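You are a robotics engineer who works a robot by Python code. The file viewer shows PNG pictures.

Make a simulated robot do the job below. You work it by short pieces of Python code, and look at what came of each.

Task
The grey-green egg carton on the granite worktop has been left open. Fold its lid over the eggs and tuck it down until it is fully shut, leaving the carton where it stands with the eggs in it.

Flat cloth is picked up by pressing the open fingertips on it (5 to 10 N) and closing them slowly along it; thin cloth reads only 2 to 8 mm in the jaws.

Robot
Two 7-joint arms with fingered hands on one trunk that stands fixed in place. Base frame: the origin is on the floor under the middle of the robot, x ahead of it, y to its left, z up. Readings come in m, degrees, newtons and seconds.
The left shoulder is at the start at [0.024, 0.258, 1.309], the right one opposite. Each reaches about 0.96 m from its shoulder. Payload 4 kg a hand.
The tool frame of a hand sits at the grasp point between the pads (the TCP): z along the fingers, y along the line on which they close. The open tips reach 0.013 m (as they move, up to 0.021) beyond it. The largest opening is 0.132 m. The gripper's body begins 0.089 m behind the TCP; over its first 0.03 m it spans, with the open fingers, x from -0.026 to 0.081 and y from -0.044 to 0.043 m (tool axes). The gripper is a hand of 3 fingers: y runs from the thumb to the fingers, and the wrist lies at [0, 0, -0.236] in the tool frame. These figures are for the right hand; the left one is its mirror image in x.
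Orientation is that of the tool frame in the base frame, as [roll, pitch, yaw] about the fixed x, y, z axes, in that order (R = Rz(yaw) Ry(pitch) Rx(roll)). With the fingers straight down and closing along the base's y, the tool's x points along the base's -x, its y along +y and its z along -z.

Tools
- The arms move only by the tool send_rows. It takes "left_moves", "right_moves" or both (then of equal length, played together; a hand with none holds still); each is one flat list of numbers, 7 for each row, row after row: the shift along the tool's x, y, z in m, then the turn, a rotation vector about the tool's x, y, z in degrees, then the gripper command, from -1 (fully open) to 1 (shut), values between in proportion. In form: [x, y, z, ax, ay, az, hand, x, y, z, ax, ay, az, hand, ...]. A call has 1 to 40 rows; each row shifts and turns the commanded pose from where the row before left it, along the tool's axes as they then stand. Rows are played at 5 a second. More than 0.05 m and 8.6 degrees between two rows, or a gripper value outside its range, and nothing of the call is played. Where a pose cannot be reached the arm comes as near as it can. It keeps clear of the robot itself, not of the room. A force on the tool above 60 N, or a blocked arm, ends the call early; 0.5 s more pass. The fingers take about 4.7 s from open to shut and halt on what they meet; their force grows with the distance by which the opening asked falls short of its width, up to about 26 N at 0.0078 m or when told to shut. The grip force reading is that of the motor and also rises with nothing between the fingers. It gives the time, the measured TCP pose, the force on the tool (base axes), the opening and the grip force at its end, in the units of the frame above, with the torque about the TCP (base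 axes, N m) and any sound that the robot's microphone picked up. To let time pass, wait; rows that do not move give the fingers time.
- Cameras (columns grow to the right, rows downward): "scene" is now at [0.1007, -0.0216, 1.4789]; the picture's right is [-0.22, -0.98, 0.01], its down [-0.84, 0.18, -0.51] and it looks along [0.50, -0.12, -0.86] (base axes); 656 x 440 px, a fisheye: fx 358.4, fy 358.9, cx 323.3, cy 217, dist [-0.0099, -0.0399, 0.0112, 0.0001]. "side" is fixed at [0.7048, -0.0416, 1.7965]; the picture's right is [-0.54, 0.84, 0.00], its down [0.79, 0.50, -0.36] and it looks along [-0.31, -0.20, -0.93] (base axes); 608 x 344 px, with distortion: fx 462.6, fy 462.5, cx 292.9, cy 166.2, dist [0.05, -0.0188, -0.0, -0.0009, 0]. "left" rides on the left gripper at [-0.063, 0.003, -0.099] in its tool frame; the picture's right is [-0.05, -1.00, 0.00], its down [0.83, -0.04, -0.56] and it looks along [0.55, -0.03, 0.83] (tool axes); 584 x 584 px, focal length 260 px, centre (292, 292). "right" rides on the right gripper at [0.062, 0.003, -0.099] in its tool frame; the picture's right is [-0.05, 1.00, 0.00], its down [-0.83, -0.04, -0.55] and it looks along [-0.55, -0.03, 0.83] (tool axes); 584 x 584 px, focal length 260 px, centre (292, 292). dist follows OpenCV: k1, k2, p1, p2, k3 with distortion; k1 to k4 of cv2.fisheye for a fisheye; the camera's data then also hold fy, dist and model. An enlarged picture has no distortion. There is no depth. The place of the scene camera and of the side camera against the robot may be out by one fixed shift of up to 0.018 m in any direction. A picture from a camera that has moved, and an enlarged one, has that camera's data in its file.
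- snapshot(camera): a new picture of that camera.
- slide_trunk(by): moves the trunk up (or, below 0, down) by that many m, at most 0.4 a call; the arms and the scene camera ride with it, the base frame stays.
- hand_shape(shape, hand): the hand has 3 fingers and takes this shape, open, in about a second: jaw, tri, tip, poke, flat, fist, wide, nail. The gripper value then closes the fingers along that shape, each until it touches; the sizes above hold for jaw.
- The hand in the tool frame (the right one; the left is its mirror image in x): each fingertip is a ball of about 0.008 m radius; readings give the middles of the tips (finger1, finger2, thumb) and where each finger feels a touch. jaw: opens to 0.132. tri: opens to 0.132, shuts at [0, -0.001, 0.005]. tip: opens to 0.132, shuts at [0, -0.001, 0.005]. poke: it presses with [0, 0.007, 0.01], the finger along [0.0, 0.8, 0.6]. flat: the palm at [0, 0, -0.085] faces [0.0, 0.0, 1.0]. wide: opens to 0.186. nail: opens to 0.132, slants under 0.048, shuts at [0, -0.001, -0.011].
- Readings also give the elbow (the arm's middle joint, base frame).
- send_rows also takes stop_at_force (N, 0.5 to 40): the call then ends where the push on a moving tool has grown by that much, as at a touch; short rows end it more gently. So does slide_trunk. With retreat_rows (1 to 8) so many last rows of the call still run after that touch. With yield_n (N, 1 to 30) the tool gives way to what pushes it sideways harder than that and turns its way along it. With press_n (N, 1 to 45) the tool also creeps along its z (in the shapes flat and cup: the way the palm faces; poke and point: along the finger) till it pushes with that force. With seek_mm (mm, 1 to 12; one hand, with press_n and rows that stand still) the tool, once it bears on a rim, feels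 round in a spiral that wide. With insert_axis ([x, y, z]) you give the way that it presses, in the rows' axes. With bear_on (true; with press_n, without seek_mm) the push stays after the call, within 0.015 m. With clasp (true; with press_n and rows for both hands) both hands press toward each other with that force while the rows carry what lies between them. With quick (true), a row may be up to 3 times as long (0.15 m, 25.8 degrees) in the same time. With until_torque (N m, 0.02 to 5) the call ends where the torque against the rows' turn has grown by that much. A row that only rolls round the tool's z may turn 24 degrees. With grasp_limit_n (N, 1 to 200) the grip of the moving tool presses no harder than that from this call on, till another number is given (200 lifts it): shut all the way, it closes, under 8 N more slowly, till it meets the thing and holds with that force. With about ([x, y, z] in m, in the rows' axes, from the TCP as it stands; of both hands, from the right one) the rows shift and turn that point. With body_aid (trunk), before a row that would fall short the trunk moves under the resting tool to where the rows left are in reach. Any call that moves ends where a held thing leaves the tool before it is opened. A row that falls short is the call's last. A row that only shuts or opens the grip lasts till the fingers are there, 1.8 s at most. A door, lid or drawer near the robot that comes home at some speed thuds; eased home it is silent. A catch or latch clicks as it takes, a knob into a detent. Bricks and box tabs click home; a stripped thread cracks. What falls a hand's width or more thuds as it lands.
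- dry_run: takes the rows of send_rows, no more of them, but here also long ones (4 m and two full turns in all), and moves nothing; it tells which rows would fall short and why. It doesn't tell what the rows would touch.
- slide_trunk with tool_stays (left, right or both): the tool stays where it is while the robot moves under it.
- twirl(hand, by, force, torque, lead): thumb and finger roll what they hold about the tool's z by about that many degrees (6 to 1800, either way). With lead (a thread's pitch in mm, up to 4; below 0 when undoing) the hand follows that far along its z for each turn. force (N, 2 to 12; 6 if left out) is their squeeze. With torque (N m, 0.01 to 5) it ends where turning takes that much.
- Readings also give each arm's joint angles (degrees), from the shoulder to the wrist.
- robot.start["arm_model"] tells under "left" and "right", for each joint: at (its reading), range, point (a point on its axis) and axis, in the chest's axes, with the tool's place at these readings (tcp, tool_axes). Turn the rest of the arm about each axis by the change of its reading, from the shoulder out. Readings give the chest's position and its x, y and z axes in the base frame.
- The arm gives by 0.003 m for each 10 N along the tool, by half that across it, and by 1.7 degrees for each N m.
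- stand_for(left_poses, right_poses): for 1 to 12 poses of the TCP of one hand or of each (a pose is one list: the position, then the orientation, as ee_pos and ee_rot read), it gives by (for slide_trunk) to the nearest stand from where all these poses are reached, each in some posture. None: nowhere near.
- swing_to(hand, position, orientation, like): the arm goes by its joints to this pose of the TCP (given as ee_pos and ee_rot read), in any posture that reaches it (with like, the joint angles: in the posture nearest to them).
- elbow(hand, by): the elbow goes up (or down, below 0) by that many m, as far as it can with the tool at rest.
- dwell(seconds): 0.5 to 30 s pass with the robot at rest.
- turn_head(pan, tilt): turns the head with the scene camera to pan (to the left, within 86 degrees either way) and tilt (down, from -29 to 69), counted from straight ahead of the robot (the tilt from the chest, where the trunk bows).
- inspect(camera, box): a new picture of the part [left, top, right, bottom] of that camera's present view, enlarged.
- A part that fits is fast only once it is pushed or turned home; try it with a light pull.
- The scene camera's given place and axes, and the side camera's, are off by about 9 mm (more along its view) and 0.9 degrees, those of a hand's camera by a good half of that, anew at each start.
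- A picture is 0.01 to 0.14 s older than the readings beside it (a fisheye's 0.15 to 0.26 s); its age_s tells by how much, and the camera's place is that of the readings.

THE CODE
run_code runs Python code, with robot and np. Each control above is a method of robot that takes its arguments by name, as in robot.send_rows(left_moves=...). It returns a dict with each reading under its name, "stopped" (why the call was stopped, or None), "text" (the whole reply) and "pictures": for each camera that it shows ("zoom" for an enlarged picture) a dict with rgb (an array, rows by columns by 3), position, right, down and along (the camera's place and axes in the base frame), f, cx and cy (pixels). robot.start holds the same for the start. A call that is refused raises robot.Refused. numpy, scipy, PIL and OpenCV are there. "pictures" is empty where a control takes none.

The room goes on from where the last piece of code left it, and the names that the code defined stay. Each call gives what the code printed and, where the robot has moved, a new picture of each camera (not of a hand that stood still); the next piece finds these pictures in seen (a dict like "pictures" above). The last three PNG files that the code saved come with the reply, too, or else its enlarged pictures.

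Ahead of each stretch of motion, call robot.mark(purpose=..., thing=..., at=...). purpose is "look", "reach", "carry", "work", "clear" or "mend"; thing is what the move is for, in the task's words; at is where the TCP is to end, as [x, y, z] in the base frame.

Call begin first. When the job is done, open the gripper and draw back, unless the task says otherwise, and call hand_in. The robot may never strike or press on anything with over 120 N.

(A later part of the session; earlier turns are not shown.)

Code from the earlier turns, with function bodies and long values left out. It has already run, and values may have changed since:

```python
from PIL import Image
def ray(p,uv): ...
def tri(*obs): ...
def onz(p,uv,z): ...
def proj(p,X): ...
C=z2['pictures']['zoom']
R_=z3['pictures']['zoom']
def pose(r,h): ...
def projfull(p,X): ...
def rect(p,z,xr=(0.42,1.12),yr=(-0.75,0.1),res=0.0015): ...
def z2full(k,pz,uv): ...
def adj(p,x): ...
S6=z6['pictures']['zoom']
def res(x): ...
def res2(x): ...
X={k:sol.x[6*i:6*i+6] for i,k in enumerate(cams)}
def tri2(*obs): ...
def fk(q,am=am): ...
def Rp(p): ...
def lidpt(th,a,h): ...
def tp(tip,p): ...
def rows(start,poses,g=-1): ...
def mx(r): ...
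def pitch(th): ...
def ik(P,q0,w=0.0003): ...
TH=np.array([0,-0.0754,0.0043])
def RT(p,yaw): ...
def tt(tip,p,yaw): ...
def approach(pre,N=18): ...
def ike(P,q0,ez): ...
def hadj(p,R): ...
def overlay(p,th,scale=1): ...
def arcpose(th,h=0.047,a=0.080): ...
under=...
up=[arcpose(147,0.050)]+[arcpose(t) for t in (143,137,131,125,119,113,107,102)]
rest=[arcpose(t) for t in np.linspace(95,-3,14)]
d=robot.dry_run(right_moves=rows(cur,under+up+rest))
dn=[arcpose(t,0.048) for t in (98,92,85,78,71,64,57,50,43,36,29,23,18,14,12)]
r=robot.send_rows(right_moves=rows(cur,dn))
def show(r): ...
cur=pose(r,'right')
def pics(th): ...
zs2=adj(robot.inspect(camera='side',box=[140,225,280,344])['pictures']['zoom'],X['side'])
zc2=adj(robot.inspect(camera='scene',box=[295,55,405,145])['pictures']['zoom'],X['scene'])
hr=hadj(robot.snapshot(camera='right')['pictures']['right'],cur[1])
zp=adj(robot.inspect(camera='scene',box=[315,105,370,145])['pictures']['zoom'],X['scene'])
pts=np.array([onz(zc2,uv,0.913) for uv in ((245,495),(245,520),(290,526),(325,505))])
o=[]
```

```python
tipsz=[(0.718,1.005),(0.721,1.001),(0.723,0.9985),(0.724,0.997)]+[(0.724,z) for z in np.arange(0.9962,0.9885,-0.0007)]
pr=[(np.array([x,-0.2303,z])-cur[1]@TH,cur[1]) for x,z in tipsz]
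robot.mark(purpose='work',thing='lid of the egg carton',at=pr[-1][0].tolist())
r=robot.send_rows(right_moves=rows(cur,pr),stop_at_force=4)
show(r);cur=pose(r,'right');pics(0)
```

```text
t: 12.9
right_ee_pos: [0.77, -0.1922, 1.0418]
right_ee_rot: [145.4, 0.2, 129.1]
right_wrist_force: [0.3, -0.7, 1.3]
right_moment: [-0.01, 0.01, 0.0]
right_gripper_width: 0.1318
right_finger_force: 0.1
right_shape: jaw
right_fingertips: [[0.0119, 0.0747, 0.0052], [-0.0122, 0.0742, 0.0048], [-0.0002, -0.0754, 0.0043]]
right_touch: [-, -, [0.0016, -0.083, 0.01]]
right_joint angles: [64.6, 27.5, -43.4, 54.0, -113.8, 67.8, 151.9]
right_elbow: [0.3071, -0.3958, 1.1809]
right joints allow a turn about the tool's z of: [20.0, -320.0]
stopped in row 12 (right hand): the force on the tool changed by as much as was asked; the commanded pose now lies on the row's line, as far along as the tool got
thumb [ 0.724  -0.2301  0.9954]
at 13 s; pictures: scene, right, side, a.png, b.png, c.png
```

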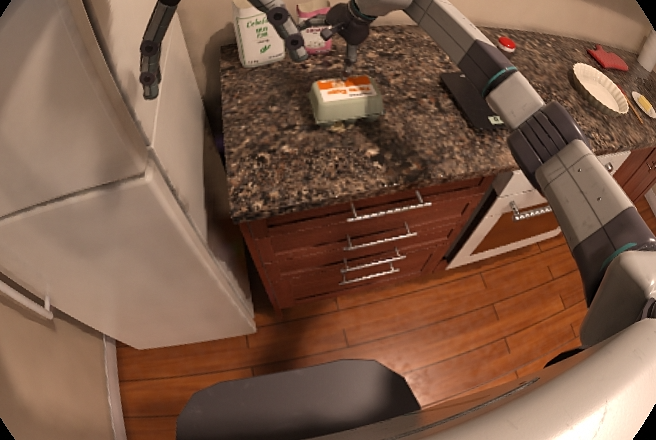

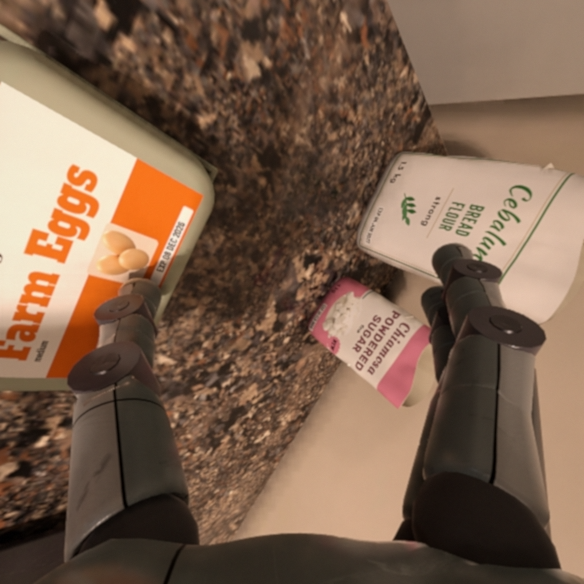

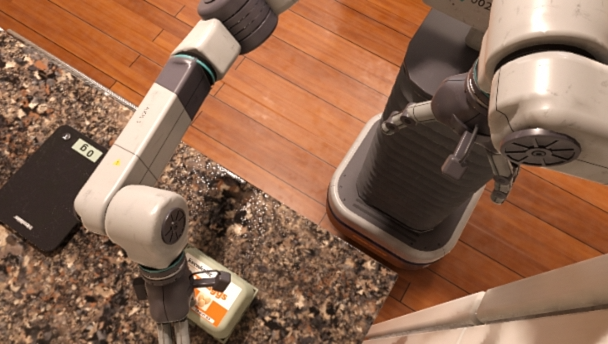

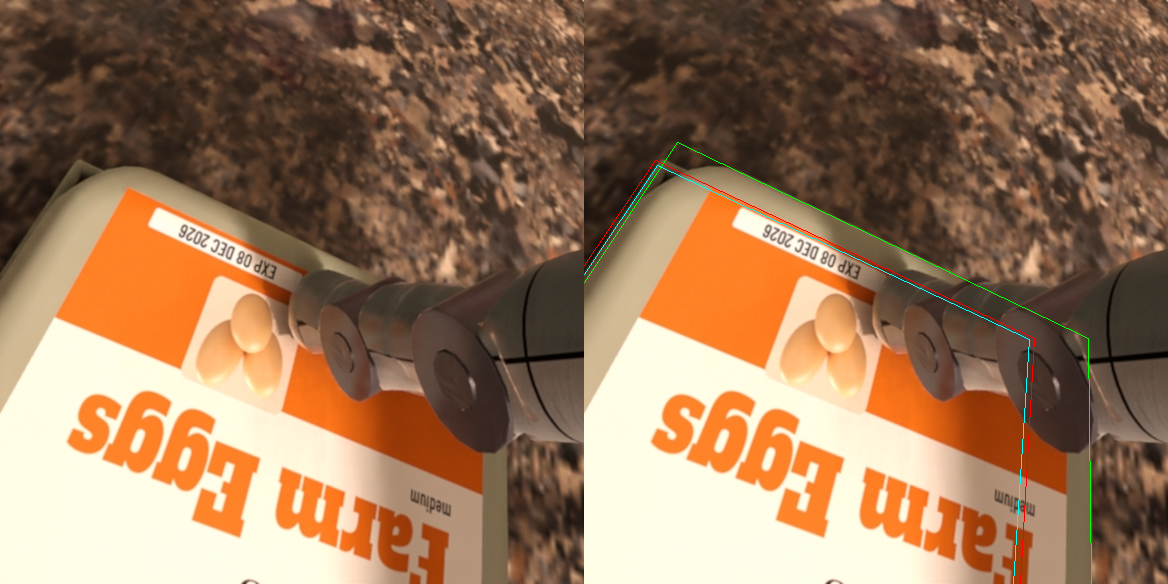

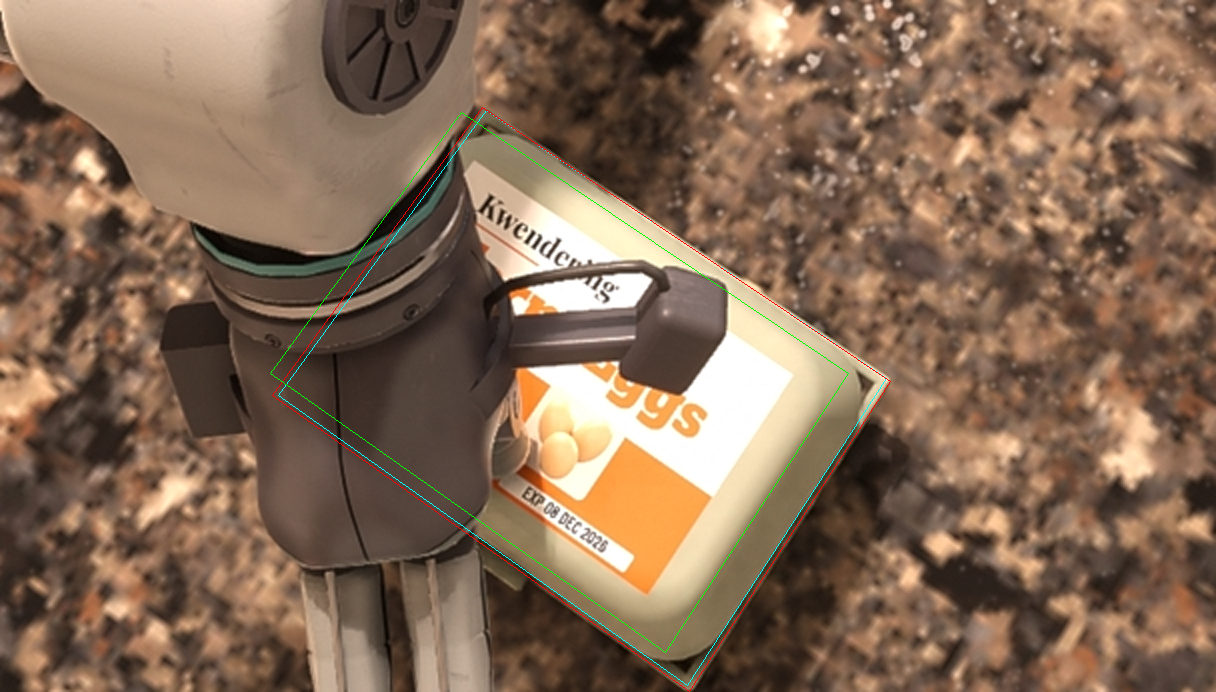

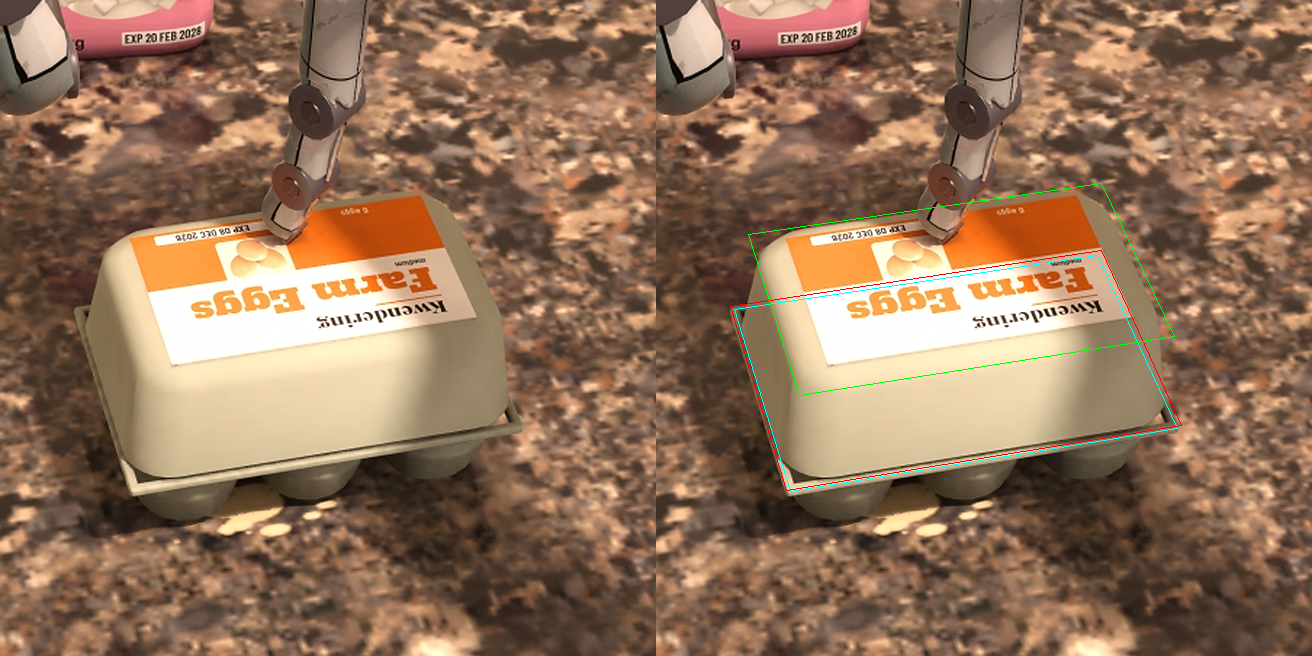

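```python
hr=hadj(robot.snapshot(camera='right')['pictures']['right'],cur[1])
def pl(p,a,b):
    n=np.cross(ray(p,a)[1],ray(p,b)[1]);return n/np.linalg.norm(n)
v=np.cross(pl(hr,(1,82),(203,196)),pl(hr,(0,377.5),(68,378)));v/=np.linalg.norm(v);print(v,np.degrees(np.arcsin(v[2]*np.sign(v[0]))))
for uv in ((1,82),(203,196),(0,377.5),(68,378)): print(onz(hr,uv,0.9865).round(4))
for uv in ((172,365),(131,237),(476,318),(422,195)): print(onz(zc2,uv,0.9865).round(4))
im=robot.inspect(camera='scene',box=[295,55,405,145])['pictures']['zoom']['rgb']
Image.fromarray(im[270:530,40:220]).resize((720,1040),Image.BICUBIC).save('a.png')
Image.fromarray(robot.inspect(camera='right',box=[0,10,240,250])['pictures']['zoom']['rgb']).save('b.png')
im=rect(adj(S6,X['side']),0.913,(0.64,0.69),(-0.28,-0.17),0.00015)[0]
Image.fromarray(np.clip(im*2.5,0,255).astype(np.uint8)).save('c.png')
```

```text
[-9.99926836e-01 -8.13666569e-04  1.20689584e-02] -0.6915171697026852
[ 0.6624 -0.1738  0.9865]
[ 0.7353 -0.1738  0.9865]
[ 0.6879 -0.2916  0.9865]
[ 0.7125 -0.2913  0.9865]
[ 0.6628 -0.1719  0.9865]
[ 0.7355 -0.1726  0.9865]
[ 0.6627 -0.2876  0.9865]
[ 0.7351 -0.2885  0.9865]
at 13 s; pictures: a.png, b.png, c.png
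```

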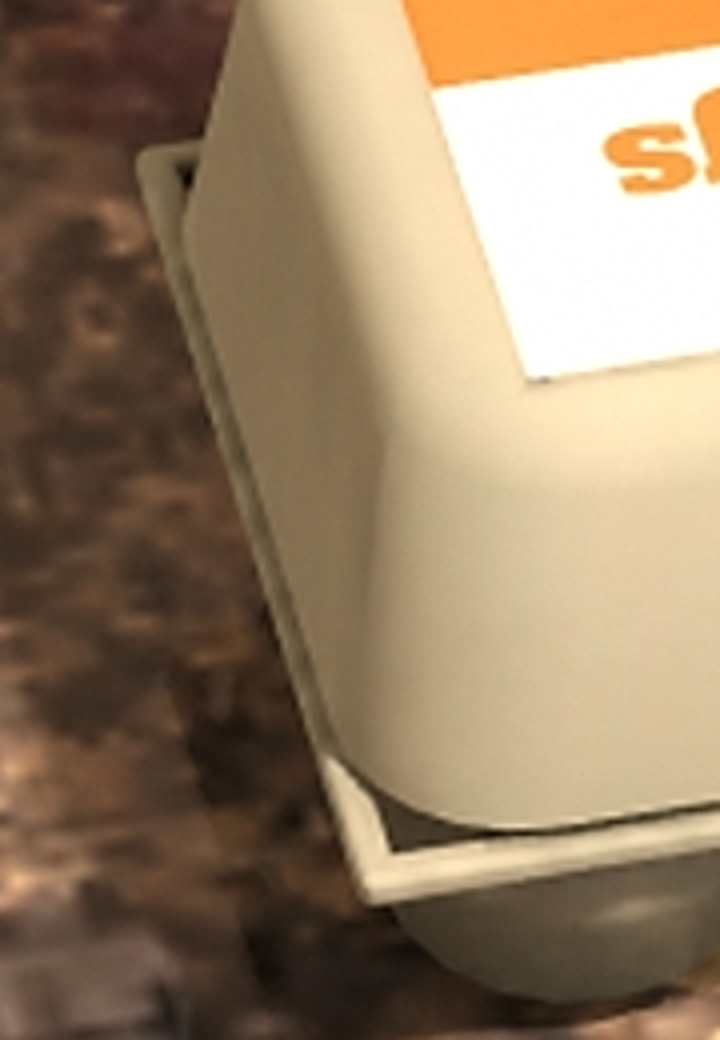

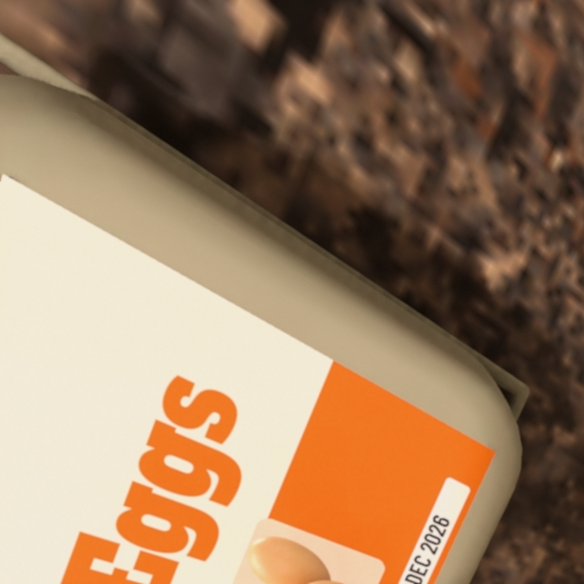

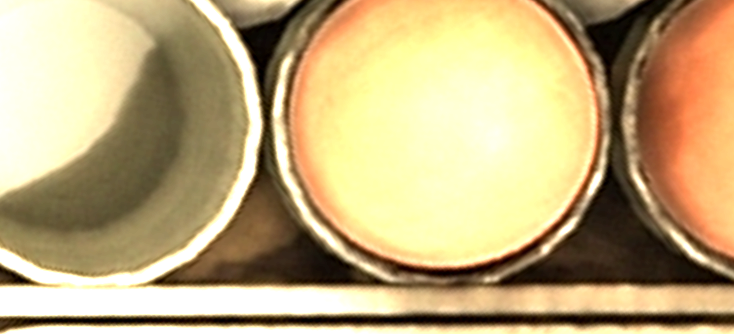

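```python
p0=cur[0];pe=p0+np.array([-0.19,-0.15,0.13]);c1=p0+[0,0,0.06];c2=p0+[-0.09,-0.07,0.12];N=12;back=[]
for i in range(1,N+1):
    t=i/N;s=t*t*(3-2*t);back.append(((1-s)**3*p0+3*s*(1-s)**2*c1+3*s*s*(1-s)*c2+s**3*pe,cur[1]))
d=robot.dry_run(right_moves=rows(cur,back));print(d['text'],mx(rows(cur,back)))
if 'every row is in reach' in d['text']:
    robot.mark(purpose='clear',thing='egg carton',at=pe.tolist())
    r=robot.send_rows(right_moves=rows(cur,back));show(r);cur=pose(r,'right')
    zz=robot.inspect(camera='side',box=[140,225,280,344])['pictures']['zoom']
    Image.fromarray(overlay(adj(zz,X['side']),0,2)).save('b.png')
    Image.fromarray(robot.inspect(camera='scene',box=[295,55,405,145])['pictures']['zoom']['rgb']).save('c.png')
    u,v=proj(robot.snapshot(camera='right')['pictures']['right'],[0.698,-0.23,0.95])
    u=int(np.clip(u,100,484));v=int(np.clip(v,100,484))
    Image.fromarray(np.rot90(robot.inspect(camera='right',box=[u-100,v-100,u+100,v+100])['pictures']['zoom']['rgb'])).save('a.png')
```

```text
every row is in reach
right fingertips at the last pose, as now bent (base frame): [[0.621, -0.293, 1.209], [0.636, -0.312, 1.209], [0.532, -0.38, 1.125]] (12, np.float64(0.0403), np.float64(0.0))
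t: 15.6
right_ee_pos: [0.5786, -0.3415, 1.1707]
right_ee_rot: [145.4, -0.2, 128.9]
right_wrist_force: [0.0, 0.2, 0.5]
right_moment: [0.01, 0.04, 0.01]
right_gripper_width: 0.1318
right_finger_force: 0.0
right_shape: jaw
right_fingertips: [[0.0119, 0.0747, 0.0052], [-0.0122, 0.0742, 0.0048], [-0.0002, -0.0754, 0.0043]]
right_joint angles: [49.6, 66.4, -28.9, 96.0, -92.8, 78.8, 160.2]
right_elbow: [0.1553, -0.565, 1.2241]
right joints allow a turn about the tool's z of: [10.0, -330.0]
thumb [ 0.5322 -0.379   1.1243]
at 16 s; pictures: scene, right, side, b.png, c.png, a.png
```

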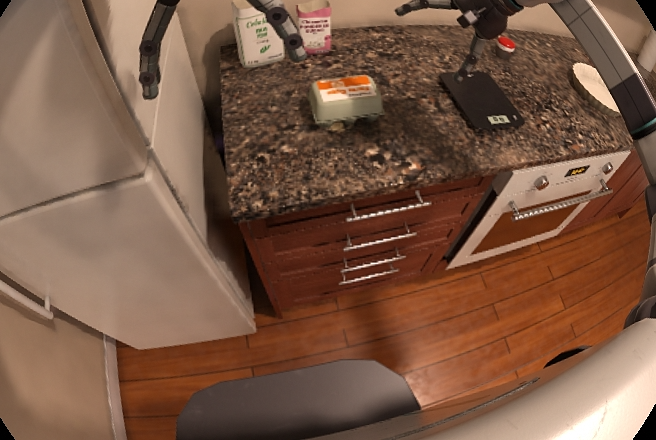

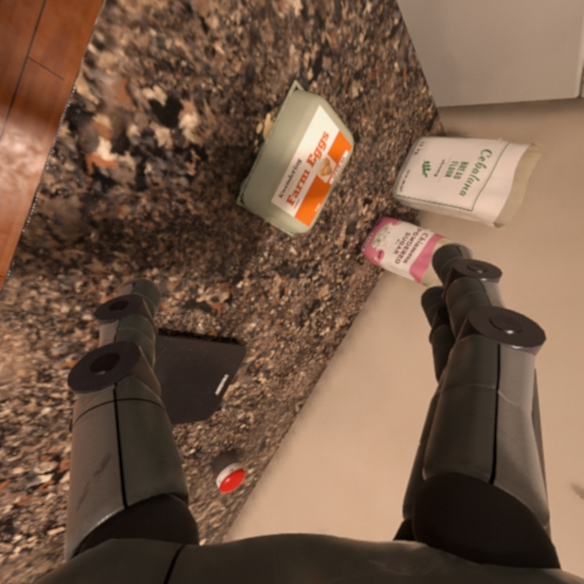

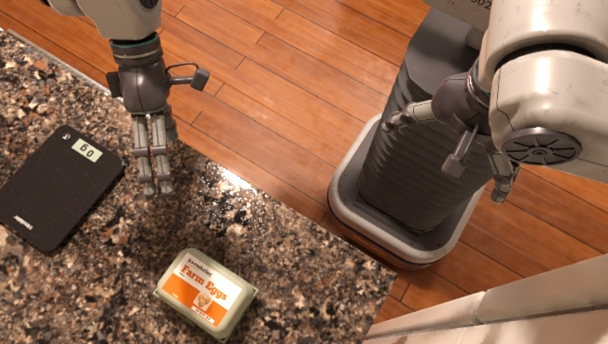

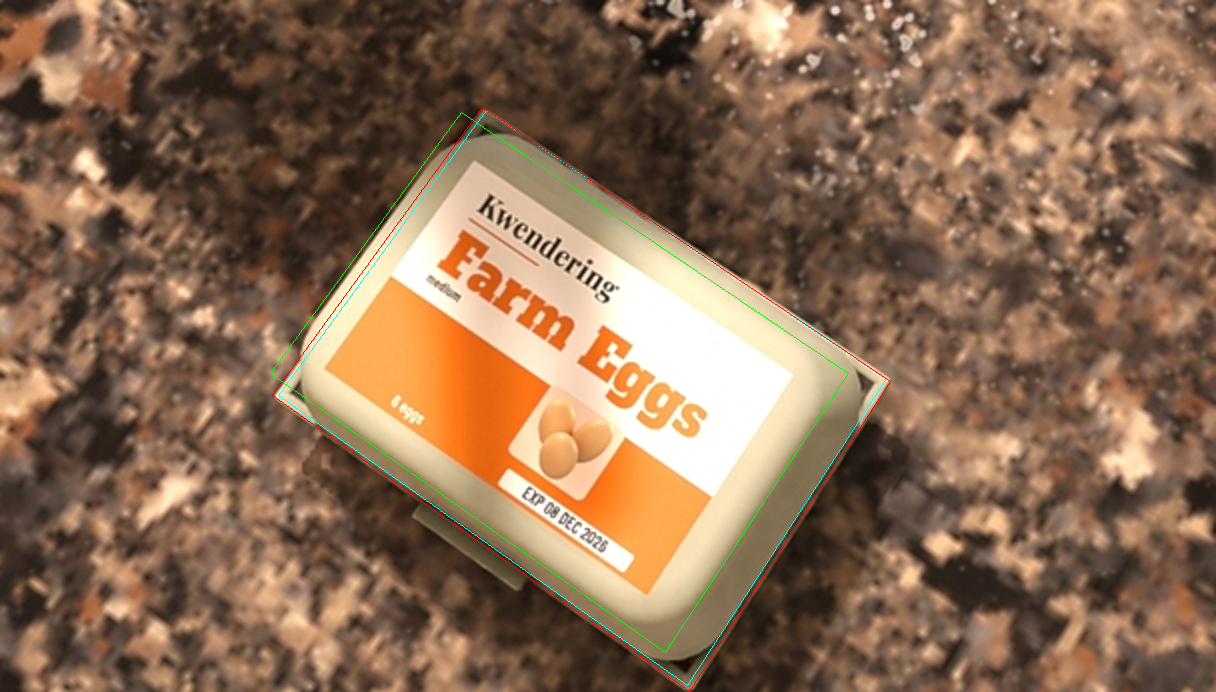

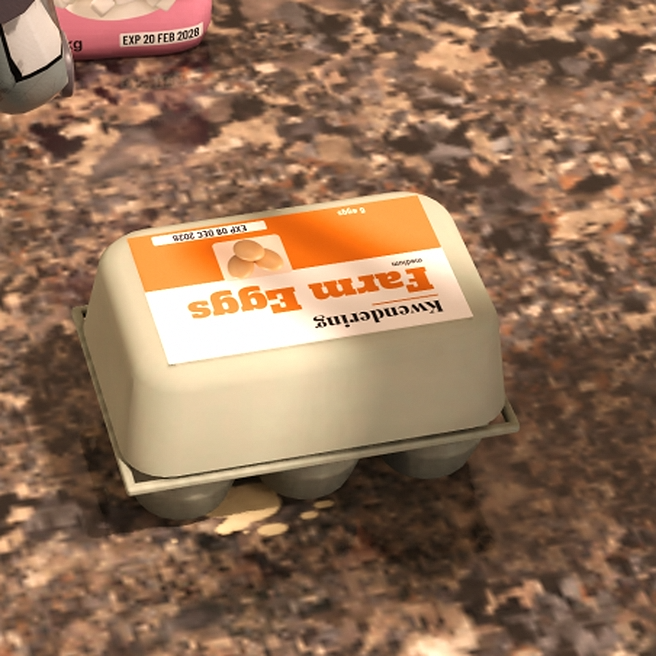

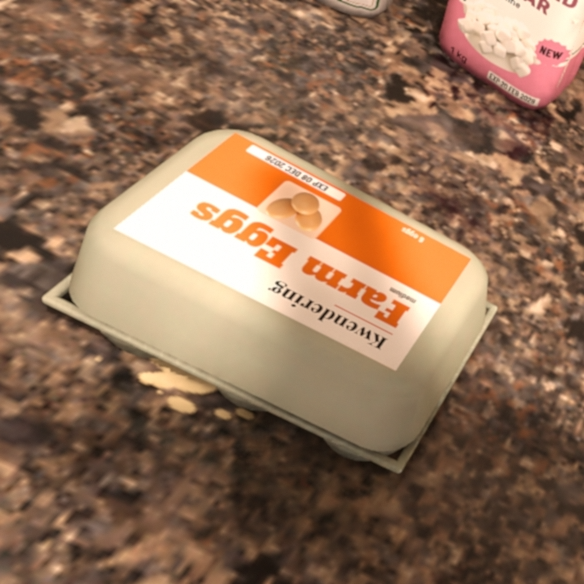

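Request:
hand_in()

```text
Handed in.
```

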